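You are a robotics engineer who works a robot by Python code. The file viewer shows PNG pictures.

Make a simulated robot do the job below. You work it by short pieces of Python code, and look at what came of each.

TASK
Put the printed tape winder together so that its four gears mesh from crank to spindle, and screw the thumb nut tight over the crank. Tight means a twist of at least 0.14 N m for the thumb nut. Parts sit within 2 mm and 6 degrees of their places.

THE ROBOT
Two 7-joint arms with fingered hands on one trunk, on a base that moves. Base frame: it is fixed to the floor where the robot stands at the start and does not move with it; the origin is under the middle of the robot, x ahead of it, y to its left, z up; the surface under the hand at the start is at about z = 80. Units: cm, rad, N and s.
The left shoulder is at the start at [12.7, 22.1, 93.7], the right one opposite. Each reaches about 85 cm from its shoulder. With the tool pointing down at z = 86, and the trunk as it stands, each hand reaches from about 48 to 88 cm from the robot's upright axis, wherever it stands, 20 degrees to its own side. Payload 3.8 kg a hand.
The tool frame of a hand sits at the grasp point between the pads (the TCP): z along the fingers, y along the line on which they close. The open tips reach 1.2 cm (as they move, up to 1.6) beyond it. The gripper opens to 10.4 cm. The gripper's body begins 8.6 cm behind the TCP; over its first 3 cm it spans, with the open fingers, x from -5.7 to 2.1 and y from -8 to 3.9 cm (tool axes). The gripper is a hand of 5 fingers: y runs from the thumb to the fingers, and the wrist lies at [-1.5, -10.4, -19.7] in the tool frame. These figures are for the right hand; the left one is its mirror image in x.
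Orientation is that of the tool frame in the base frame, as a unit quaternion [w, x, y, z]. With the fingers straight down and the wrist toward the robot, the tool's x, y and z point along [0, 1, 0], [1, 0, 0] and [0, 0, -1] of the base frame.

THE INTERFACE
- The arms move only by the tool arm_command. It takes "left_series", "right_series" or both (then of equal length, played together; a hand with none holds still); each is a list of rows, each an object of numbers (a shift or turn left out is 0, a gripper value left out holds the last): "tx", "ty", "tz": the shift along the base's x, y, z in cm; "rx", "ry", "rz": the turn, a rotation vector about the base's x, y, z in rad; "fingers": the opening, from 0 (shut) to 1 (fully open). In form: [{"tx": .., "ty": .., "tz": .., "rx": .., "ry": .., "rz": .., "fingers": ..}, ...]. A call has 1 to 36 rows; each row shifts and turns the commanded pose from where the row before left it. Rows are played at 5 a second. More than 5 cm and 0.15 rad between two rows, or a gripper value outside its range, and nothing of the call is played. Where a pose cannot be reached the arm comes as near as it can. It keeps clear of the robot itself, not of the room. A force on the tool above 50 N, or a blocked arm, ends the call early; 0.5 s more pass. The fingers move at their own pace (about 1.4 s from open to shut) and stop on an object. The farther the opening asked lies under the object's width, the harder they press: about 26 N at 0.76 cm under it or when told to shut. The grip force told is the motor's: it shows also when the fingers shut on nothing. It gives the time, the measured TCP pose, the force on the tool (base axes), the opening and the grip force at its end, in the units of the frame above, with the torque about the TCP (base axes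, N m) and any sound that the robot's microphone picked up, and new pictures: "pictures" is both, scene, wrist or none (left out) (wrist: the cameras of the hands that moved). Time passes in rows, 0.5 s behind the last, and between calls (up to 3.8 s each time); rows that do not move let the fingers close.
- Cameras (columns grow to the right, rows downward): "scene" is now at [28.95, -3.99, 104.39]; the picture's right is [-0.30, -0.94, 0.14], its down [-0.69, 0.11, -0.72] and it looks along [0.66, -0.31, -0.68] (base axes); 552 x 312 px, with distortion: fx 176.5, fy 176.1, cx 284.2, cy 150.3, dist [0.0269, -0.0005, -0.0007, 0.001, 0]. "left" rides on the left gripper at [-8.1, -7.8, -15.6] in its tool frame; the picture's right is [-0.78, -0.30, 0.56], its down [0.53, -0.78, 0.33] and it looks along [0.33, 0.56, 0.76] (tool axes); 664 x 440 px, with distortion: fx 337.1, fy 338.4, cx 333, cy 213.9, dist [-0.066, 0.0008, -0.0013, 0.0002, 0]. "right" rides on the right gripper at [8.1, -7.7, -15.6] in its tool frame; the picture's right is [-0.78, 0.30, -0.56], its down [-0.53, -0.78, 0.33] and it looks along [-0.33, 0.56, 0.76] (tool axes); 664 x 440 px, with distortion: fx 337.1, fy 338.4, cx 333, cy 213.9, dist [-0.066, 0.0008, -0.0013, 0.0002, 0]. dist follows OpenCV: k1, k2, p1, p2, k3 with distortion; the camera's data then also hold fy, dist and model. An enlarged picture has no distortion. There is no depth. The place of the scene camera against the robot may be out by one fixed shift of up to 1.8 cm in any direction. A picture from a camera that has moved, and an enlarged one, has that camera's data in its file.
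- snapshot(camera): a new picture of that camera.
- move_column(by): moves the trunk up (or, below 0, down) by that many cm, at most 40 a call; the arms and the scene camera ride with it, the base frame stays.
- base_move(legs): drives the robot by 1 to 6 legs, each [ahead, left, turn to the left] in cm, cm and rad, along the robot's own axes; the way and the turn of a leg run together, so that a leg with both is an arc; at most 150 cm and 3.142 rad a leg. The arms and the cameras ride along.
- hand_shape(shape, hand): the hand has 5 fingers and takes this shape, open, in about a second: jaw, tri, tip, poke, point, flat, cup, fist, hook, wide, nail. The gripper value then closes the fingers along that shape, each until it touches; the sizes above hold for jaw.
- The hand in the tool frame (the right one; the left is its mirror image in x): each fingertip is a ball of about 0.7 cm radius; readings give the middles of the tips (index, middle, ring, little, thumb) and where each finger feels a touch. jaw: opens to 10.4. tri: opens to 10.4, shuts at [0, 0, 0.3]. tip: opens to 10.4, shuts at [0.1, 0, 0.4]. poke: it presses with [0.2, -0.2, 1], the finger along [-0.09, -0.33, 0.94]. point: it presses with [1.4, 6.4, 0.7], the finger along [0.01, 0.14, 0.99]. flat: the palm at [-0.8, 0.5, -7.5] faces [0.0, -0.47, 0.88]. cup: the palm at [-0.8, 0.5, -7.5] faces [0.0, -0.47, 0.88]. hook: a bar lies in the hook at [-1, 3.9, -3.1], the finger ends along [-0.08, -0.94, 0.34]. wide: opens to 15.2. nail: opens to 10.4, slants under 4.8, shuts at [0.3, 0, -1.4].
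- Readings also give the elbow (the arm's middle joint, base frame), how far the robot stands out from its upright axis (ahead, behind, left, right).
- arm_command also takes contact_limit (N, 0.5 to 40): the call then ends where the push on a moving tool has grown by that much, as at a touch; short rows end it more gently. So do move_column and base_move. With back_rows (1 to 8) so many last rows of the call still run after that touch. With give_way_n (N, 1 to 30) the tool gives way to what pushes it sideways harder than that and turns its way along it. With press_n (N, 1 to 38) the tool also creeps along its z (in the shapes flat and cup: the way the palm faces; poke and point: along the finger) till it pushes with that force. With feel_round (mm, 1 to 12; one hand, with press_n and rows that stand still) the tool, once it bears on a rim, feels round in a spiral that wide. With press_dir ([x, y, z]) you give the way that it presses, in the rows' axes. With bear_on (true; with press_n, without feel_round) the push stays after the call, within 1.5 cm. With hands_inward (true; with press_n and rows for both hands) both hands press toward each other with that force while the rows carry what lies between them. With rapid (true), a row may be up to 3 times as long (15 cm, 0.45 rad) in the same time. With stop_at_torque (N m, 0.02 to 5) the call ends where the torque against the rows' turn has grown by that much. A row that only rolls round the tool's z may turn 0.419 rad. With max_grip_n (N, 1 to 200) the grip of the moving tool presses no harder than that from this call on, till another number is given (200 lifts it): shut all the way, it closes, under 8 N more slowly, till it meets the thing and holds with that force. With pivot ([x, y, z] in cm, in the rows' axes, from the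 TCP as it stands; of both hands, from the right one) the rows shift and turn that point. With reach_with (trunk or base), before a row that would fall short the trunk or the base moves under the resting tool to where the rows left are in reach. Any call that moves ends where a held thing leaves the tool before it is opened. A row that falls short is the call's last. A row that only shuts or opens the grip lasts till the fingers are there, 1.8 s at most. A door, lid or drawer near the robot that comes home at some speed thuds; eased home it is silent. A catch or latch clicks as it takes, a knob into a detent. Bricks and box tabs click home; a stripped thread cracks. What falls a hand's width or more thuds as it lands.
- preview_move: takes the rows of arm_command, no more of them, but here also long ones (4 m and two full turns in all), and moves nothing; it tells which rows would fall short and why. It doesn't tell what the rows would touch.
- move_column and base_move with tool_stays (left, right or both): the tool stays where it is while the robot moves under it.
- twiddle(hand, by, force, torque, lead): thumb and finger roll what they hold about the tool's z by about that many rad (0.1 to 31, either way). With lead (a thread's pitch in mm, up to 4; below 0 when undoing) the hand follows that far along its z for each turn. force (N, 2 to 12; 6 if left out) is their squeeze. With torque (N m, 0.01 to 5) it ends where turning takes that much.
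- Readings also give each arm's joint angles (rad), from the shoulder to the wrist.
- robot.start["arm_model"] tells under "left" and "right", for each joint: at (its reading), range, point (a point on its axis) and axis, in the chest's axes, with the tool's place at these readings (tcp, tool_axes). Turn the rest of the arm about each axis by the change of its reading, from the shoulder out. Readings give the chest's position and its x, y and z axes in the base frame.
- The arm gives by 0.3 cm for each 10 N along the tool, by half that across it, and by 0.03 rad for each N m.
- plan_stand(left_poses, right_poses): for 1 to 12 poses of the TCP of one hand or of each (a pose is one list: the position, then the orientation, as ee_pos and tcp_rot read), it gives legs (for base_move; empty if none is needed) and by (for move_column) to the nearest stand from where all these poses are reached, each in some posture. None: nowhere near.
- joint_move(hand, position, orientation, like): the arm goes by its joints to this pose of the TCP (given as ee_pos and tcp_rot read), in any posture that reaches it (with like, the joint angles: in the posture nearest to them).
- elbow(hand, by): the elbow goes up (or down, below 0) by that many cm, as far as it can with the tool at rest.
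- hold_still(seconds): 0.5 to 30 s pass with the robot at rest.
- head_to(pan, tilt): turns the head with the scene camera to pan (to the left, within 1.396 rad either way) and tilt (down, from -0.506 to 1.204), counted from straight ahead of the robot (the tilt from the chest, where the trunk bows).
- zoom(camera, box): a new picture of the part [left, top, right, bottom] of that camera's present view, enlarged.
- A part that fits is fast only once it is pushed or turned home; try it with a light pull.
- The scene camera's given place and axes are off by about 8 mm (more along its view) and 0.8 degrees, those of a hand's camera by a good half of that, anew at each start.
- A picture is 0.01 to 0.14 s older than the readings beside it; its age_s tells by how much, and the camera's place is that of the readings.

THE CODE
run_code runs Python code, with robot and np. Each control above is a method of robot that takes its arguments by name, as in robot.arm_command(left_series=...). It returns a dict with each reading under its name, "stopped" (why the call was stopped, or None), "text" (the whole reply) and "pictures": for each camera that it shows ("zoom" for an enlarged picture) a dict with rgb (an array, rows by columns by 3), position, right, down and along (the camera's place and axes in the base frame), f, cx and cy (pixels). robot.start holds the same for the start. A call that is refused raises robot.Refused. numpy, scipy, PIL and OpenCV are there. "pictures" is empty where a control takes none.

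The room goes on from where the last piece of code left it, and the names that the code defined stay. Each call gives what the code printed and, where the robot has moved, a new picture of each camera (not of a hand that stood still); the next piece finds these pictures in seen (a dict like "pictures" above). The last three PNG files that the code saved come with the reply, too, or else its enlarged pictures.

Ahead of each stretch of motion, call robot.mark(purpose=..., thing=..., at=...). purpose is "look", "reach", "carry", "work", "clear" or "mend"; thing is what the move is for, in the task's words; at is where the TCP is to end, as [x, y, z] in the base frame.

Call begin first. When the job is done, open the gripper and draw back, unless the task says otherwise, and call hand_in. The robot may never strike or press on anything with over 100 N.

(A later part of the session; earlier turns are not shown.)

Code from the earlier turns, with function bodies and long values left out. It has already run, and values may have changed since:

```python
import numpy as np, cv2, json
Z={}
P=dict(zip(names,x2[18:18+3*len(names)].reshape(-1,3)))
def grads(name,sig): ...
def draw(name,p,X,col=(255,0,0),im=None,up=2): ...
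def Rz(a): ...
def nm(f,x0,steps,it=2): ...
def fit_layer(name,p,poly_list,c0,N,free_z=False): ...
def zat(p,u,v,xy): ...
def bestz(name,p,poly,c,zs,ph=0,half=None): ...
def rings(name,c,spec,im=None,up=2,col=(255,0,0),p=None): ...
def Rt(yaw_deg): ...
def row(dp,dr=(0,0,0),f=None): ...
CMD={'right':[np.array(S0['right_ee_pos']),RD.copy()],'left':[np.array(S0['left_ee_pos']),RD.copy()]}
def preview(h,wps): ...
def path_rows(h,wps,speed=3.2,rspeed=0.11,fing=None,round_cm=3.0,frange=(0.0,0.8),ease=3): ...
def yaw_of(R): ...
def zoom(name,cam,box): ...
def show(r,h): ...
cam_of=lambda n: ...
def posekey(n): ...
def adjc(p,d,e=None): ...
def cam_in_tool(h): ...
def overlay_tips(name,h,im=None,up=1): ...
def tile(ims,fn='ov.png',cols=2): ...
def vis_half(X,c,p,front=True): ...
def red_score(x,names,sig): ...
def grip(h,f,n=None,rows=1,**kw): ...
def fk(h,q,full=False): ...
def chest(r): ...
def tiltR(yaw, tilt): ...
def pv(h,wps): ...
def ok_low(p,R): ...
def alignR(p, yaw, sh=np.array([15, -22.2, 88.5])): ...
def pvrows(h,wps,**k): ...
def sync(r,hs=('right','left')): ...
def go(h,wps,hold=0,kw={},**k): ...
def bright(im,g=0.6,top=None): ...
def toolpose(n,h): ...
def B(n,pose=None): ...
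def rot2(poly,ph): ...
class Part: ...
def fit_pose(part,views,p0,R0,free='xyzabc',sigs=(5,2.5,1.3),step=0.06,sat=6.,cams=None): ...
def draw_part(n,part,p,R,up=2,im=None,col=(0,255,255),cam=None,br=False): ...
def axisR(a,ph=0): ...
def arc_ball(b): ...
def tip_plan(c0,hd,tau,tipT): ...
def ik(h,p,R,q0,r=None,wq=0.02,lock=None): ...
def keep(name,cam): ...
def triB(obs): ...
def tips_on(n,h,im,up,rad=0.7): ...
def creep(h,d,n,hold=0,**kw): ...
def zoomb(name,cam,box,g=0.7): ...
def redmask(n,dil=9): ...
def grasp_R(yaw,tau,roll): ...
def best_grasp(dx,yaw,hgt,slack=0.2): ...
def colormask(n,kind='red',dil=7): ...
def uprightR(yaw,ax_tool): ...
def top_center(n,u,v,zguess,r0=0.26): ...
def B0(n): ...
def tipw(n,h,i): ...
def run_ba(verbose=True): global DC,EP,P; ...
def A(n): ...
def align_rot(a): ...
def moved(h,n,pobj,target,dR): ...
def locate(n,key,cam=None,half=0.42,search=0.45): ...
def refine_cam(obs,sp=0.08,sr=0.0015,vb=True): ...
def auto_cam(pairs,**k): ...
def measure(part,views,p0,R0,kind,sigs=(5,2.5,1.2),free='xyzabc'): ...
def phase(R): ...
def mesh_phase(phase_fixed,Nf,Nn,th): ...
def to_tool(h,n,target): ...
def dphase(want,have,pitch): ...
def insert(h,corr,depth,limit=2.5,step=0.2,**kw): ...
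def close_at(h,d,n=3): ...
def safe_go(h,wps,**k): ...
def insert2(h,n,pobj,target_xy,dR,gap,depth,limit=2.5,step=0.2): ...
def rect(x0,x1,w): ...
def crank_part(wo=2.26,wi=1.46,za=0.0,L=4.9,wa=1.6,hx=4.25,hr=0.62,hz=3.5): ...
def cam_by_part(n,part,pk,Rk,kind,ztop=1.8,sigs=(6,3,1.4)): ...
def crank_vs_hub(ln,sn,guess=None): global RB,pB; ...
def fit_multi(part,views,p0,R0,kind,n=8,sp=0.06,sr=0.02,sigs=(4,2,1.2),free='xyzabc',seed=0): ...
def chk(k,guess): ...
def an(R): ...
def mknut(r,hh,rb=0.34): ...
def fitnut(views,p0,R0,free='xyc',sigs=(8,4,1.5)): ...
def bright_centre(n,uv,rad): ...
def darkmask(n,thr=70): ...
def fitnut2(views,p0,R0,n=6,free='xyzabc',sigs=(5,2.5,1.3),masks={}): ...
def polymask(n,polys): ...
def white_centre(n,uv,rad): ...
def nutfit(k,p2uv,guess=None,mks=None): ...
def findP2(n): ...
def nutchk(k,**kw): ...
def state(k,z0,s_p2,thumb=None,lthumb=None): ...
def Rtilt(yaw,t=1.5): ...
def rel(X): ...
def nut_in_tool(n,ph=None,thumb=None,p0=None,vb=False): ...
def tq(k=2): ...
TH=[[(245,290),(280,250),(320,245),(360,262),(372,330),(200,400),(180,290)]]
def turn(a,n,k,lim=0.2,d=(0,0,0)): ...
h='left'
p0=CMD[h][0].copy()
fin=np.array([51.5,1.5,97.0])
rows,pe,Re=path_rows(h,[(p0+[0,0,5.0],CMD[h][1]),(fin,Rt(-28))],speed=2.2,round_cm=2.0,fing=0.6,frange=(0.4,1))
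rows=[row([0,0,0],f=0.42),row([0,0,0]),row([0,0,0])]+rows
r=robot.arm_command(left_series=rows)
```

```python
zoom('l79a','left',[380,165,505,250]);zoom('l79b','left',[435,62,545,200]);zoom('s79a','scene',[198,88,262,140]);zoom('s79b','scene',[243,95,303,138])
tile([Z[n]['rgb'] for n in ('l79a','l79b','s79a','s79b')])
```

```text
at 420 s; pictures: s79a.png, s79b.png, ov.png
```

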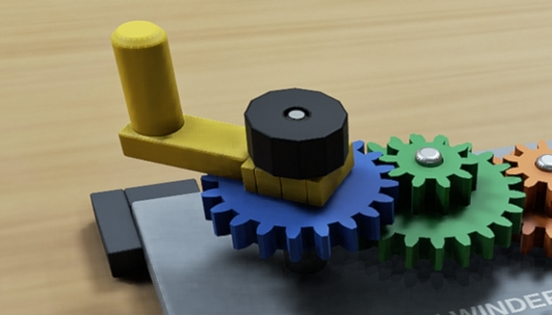

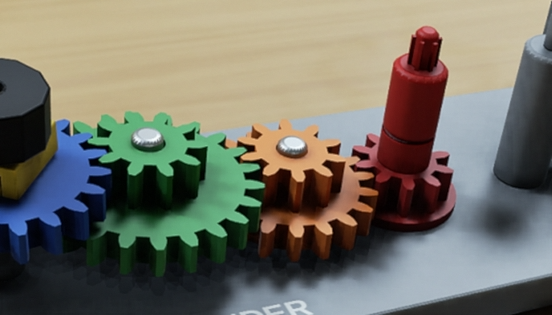

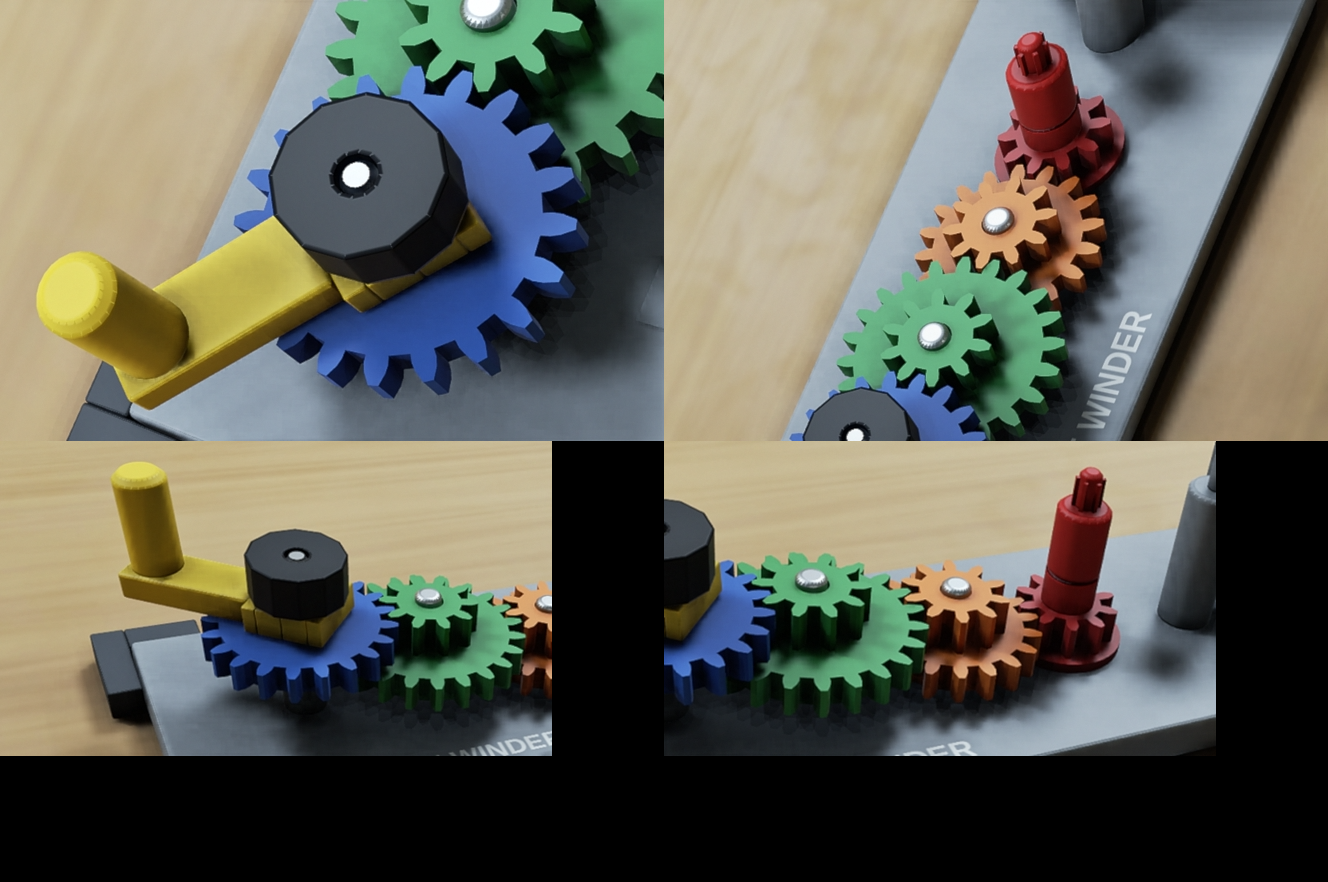

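```python
X1,_=triB([('l79a',355.5,174),('s79a',296,114)]);X2,_=triB([('l79b',267.5,334),('s79b',147,134.5)]);X3,_=triB([('l79b',331,218),('s79b',291,143)])
for k,X in (('P1',X1),('P2',X2),('P3',X3)): print(k,X,X-P[k])
sh=np.mean([X1-P['P1'],X2-P['P2'],X3-P['P3']],0);dz=sh[2]
refine_cam([('l79a',X1,355.5,174),('l79b',X2,267.5,334),('l79b',X3,331,218)],vb=False);refine_cam([('s79a',X1,296,114),('s79b',X2,147,134.5),('s79b',X3,291,143)],vb=False)
u=(X3-X1)[:2];u/=np.linalg.norm(u);X4=np.r_[X3[:2]+u*np.linalg.norm(P['P4'][:2]-P['P3'][:2]),0]
res={}
def fitany(part,kind,views,p0,pitch,nst=5):
    out=[measure(part,views,p0,Rz(np.radians(a)),kind,sigs=(4,2),free='xyc') for a in np.arange(nst)*pitch/nst];out.sort(key=lambda t:-t[2])
    return measure(part,views,out[0][0],out[0][1],kind,sigs=(2.5,1.2))
res['red']=fitany('red','red',['l79b','s79b'],np.r_[X4[:2],82.58+dz],36)
res['or']=fitany('or','or',['l79b','s79b'],np.r_[X3[:2],82.87+dz],180,30)
res['green']=fitany('green','green',['l79b','s79b'],np.r_[X2[:2],83.84+dz],180,30)
res['blue']=measure('blue',['l79a','s79a'],np.r_[X1[:2],84.72+dz],align_rot(np.array([-0.015,-0.03,1]))@Rz(np.radians(40)),'blue',sigs=(6,3,1.2))
res['crank']=fit_multi('crank',['l79a','s79a'],np.r_[X1[:2],85.58+dz],align_rot(np.array([-0.04,-0.06,1]))@Rz(np.radians(58)),'yellow',n=6,sigs=(6,3,1.3))
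out=[fitnut2(['l79a','s79a'],np.r_[X1[:2],86.45+dz],Rz(np.radians(a)),n=1) for a in (22,7)];res['nut']=max(out,key=lambda t:t[2])
nom={'red':np.r_[X4[:2],82.58],'or':np.r_[X3[:2],82.87],'green':np.r_[X2[:2],83.84],'blue':np.r_[X1[:2],84.72],'crank':np.r_[X1[:2],85.52],'nut':np.r_[X1[:2],86.45]}
for k,(p,R,sc) in res.items(): print('%-6s off'%k,np.round(p-nom[k]-[0,0,dz],2),'tilt %.1f'%np.degrees(np.arccos(min(1,R[2,2]))),'phase %.1f'%phase(R),'sc %.2f'%sc)
ims=[]
for n,ks in (('l79a',('blue','crank','nut')),('l79b',('red','or','green')),('s79a',('blue','crank','nut')),('s79b',('red','or','green'))):
    im=Z[n]['rgb'].copy()
    for k in ks: im=draw_part(n,k,res[k][0],res[k][1],up=1,im=im,col=(255,255,255),cam=A(n))
    ims.append(im)
tile(ims)
```

```text
P1 [53.463 -6.5   87.631] [ 0.669  0.34  -0.036]
P2 [ 54.124 -10.23   85.766] [ 0.627  0.315 -0.046]
P3 [ 54.898 -14.219  84.79 ] [ 0.647  0.304 -0.094]
    [53.453 -6.55  85.534] 58.92 [0.019 0.047 0.999] 0.6605
    [53.501 -6.56  85.497] 59.4 [0.014 0.043 0.999] 0.6594
    [53.489 -6.557 85.518] 59.29 [0.017 0.045 0.999] 0.6589
    [53.511 -6.562 85.481] 59.51 [0.015 0.041 0.999] 0.6572
    [53.465 -6.502 86.404] 26.04 [ 0.022 -0.007  1.   ] 0.7861
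    [53.465 -6.496 86.404] -3.15 [ 0.021 -0.01   1.   ] 0.7874
red    off [-0.09 -0.03 -0.07] tilt 1.1 phase 24.7 sc 0.64
or     off [-0.02 -0.01  0.01] tilt 0.5 phase 91.4 sc 0.74
green  off [-0.   -0.03 -0.04] tilt 0.5 phase 175.6 sc 0.69
blue   off [-0.   -0.02  0.05] tilt 1.6 phase 43.3 sc 0.70
crank  off [-0.01 -0.05  0.07] tilt 2.9 phase 58.9 sc 0.66
nut    off [0.   0.   0.01] tilt 1.3 phase -3.1 sc 0.79
at 420 s; pictures: ov.png
```

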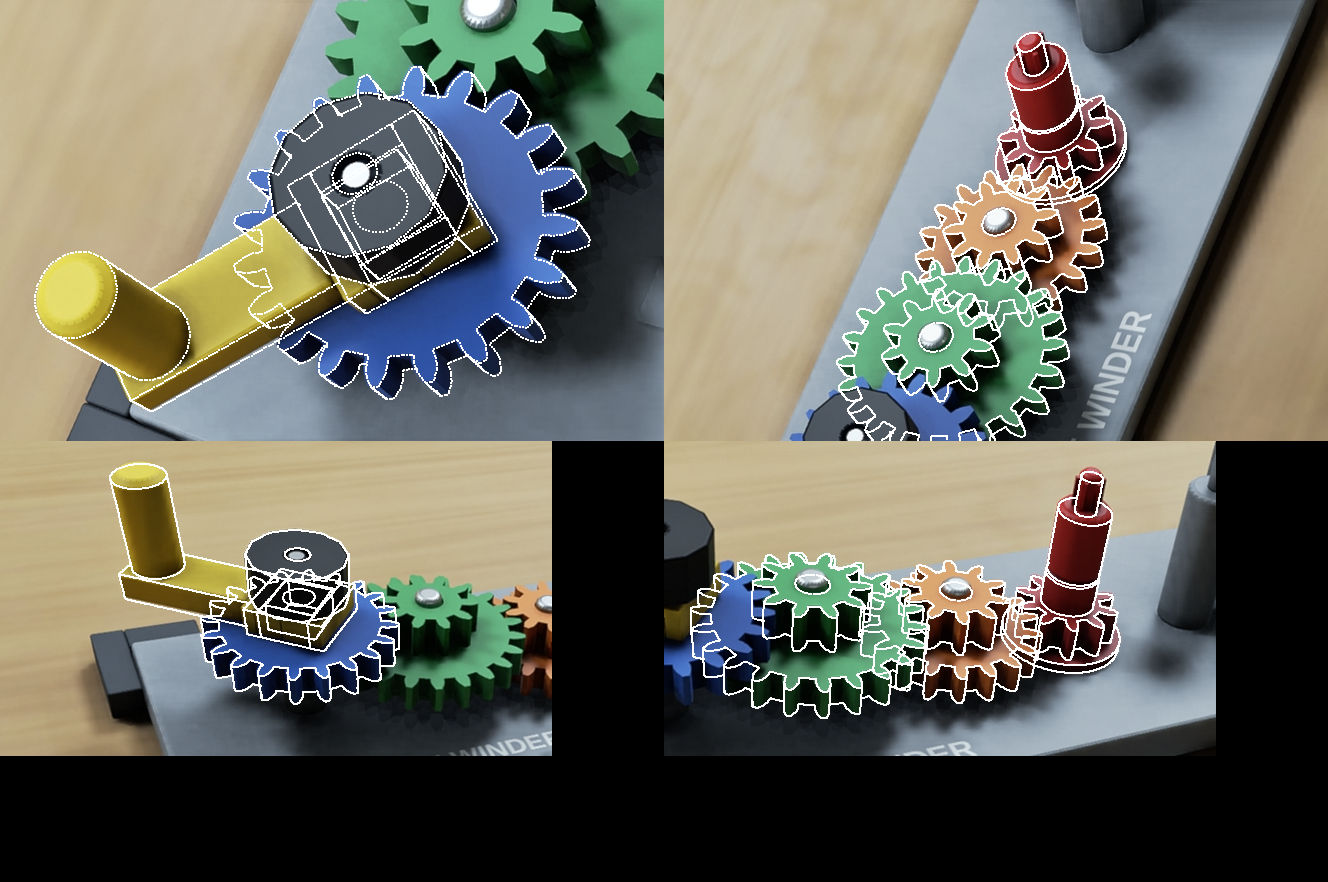

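Request:
hand_in()

```text
Handed in.
```

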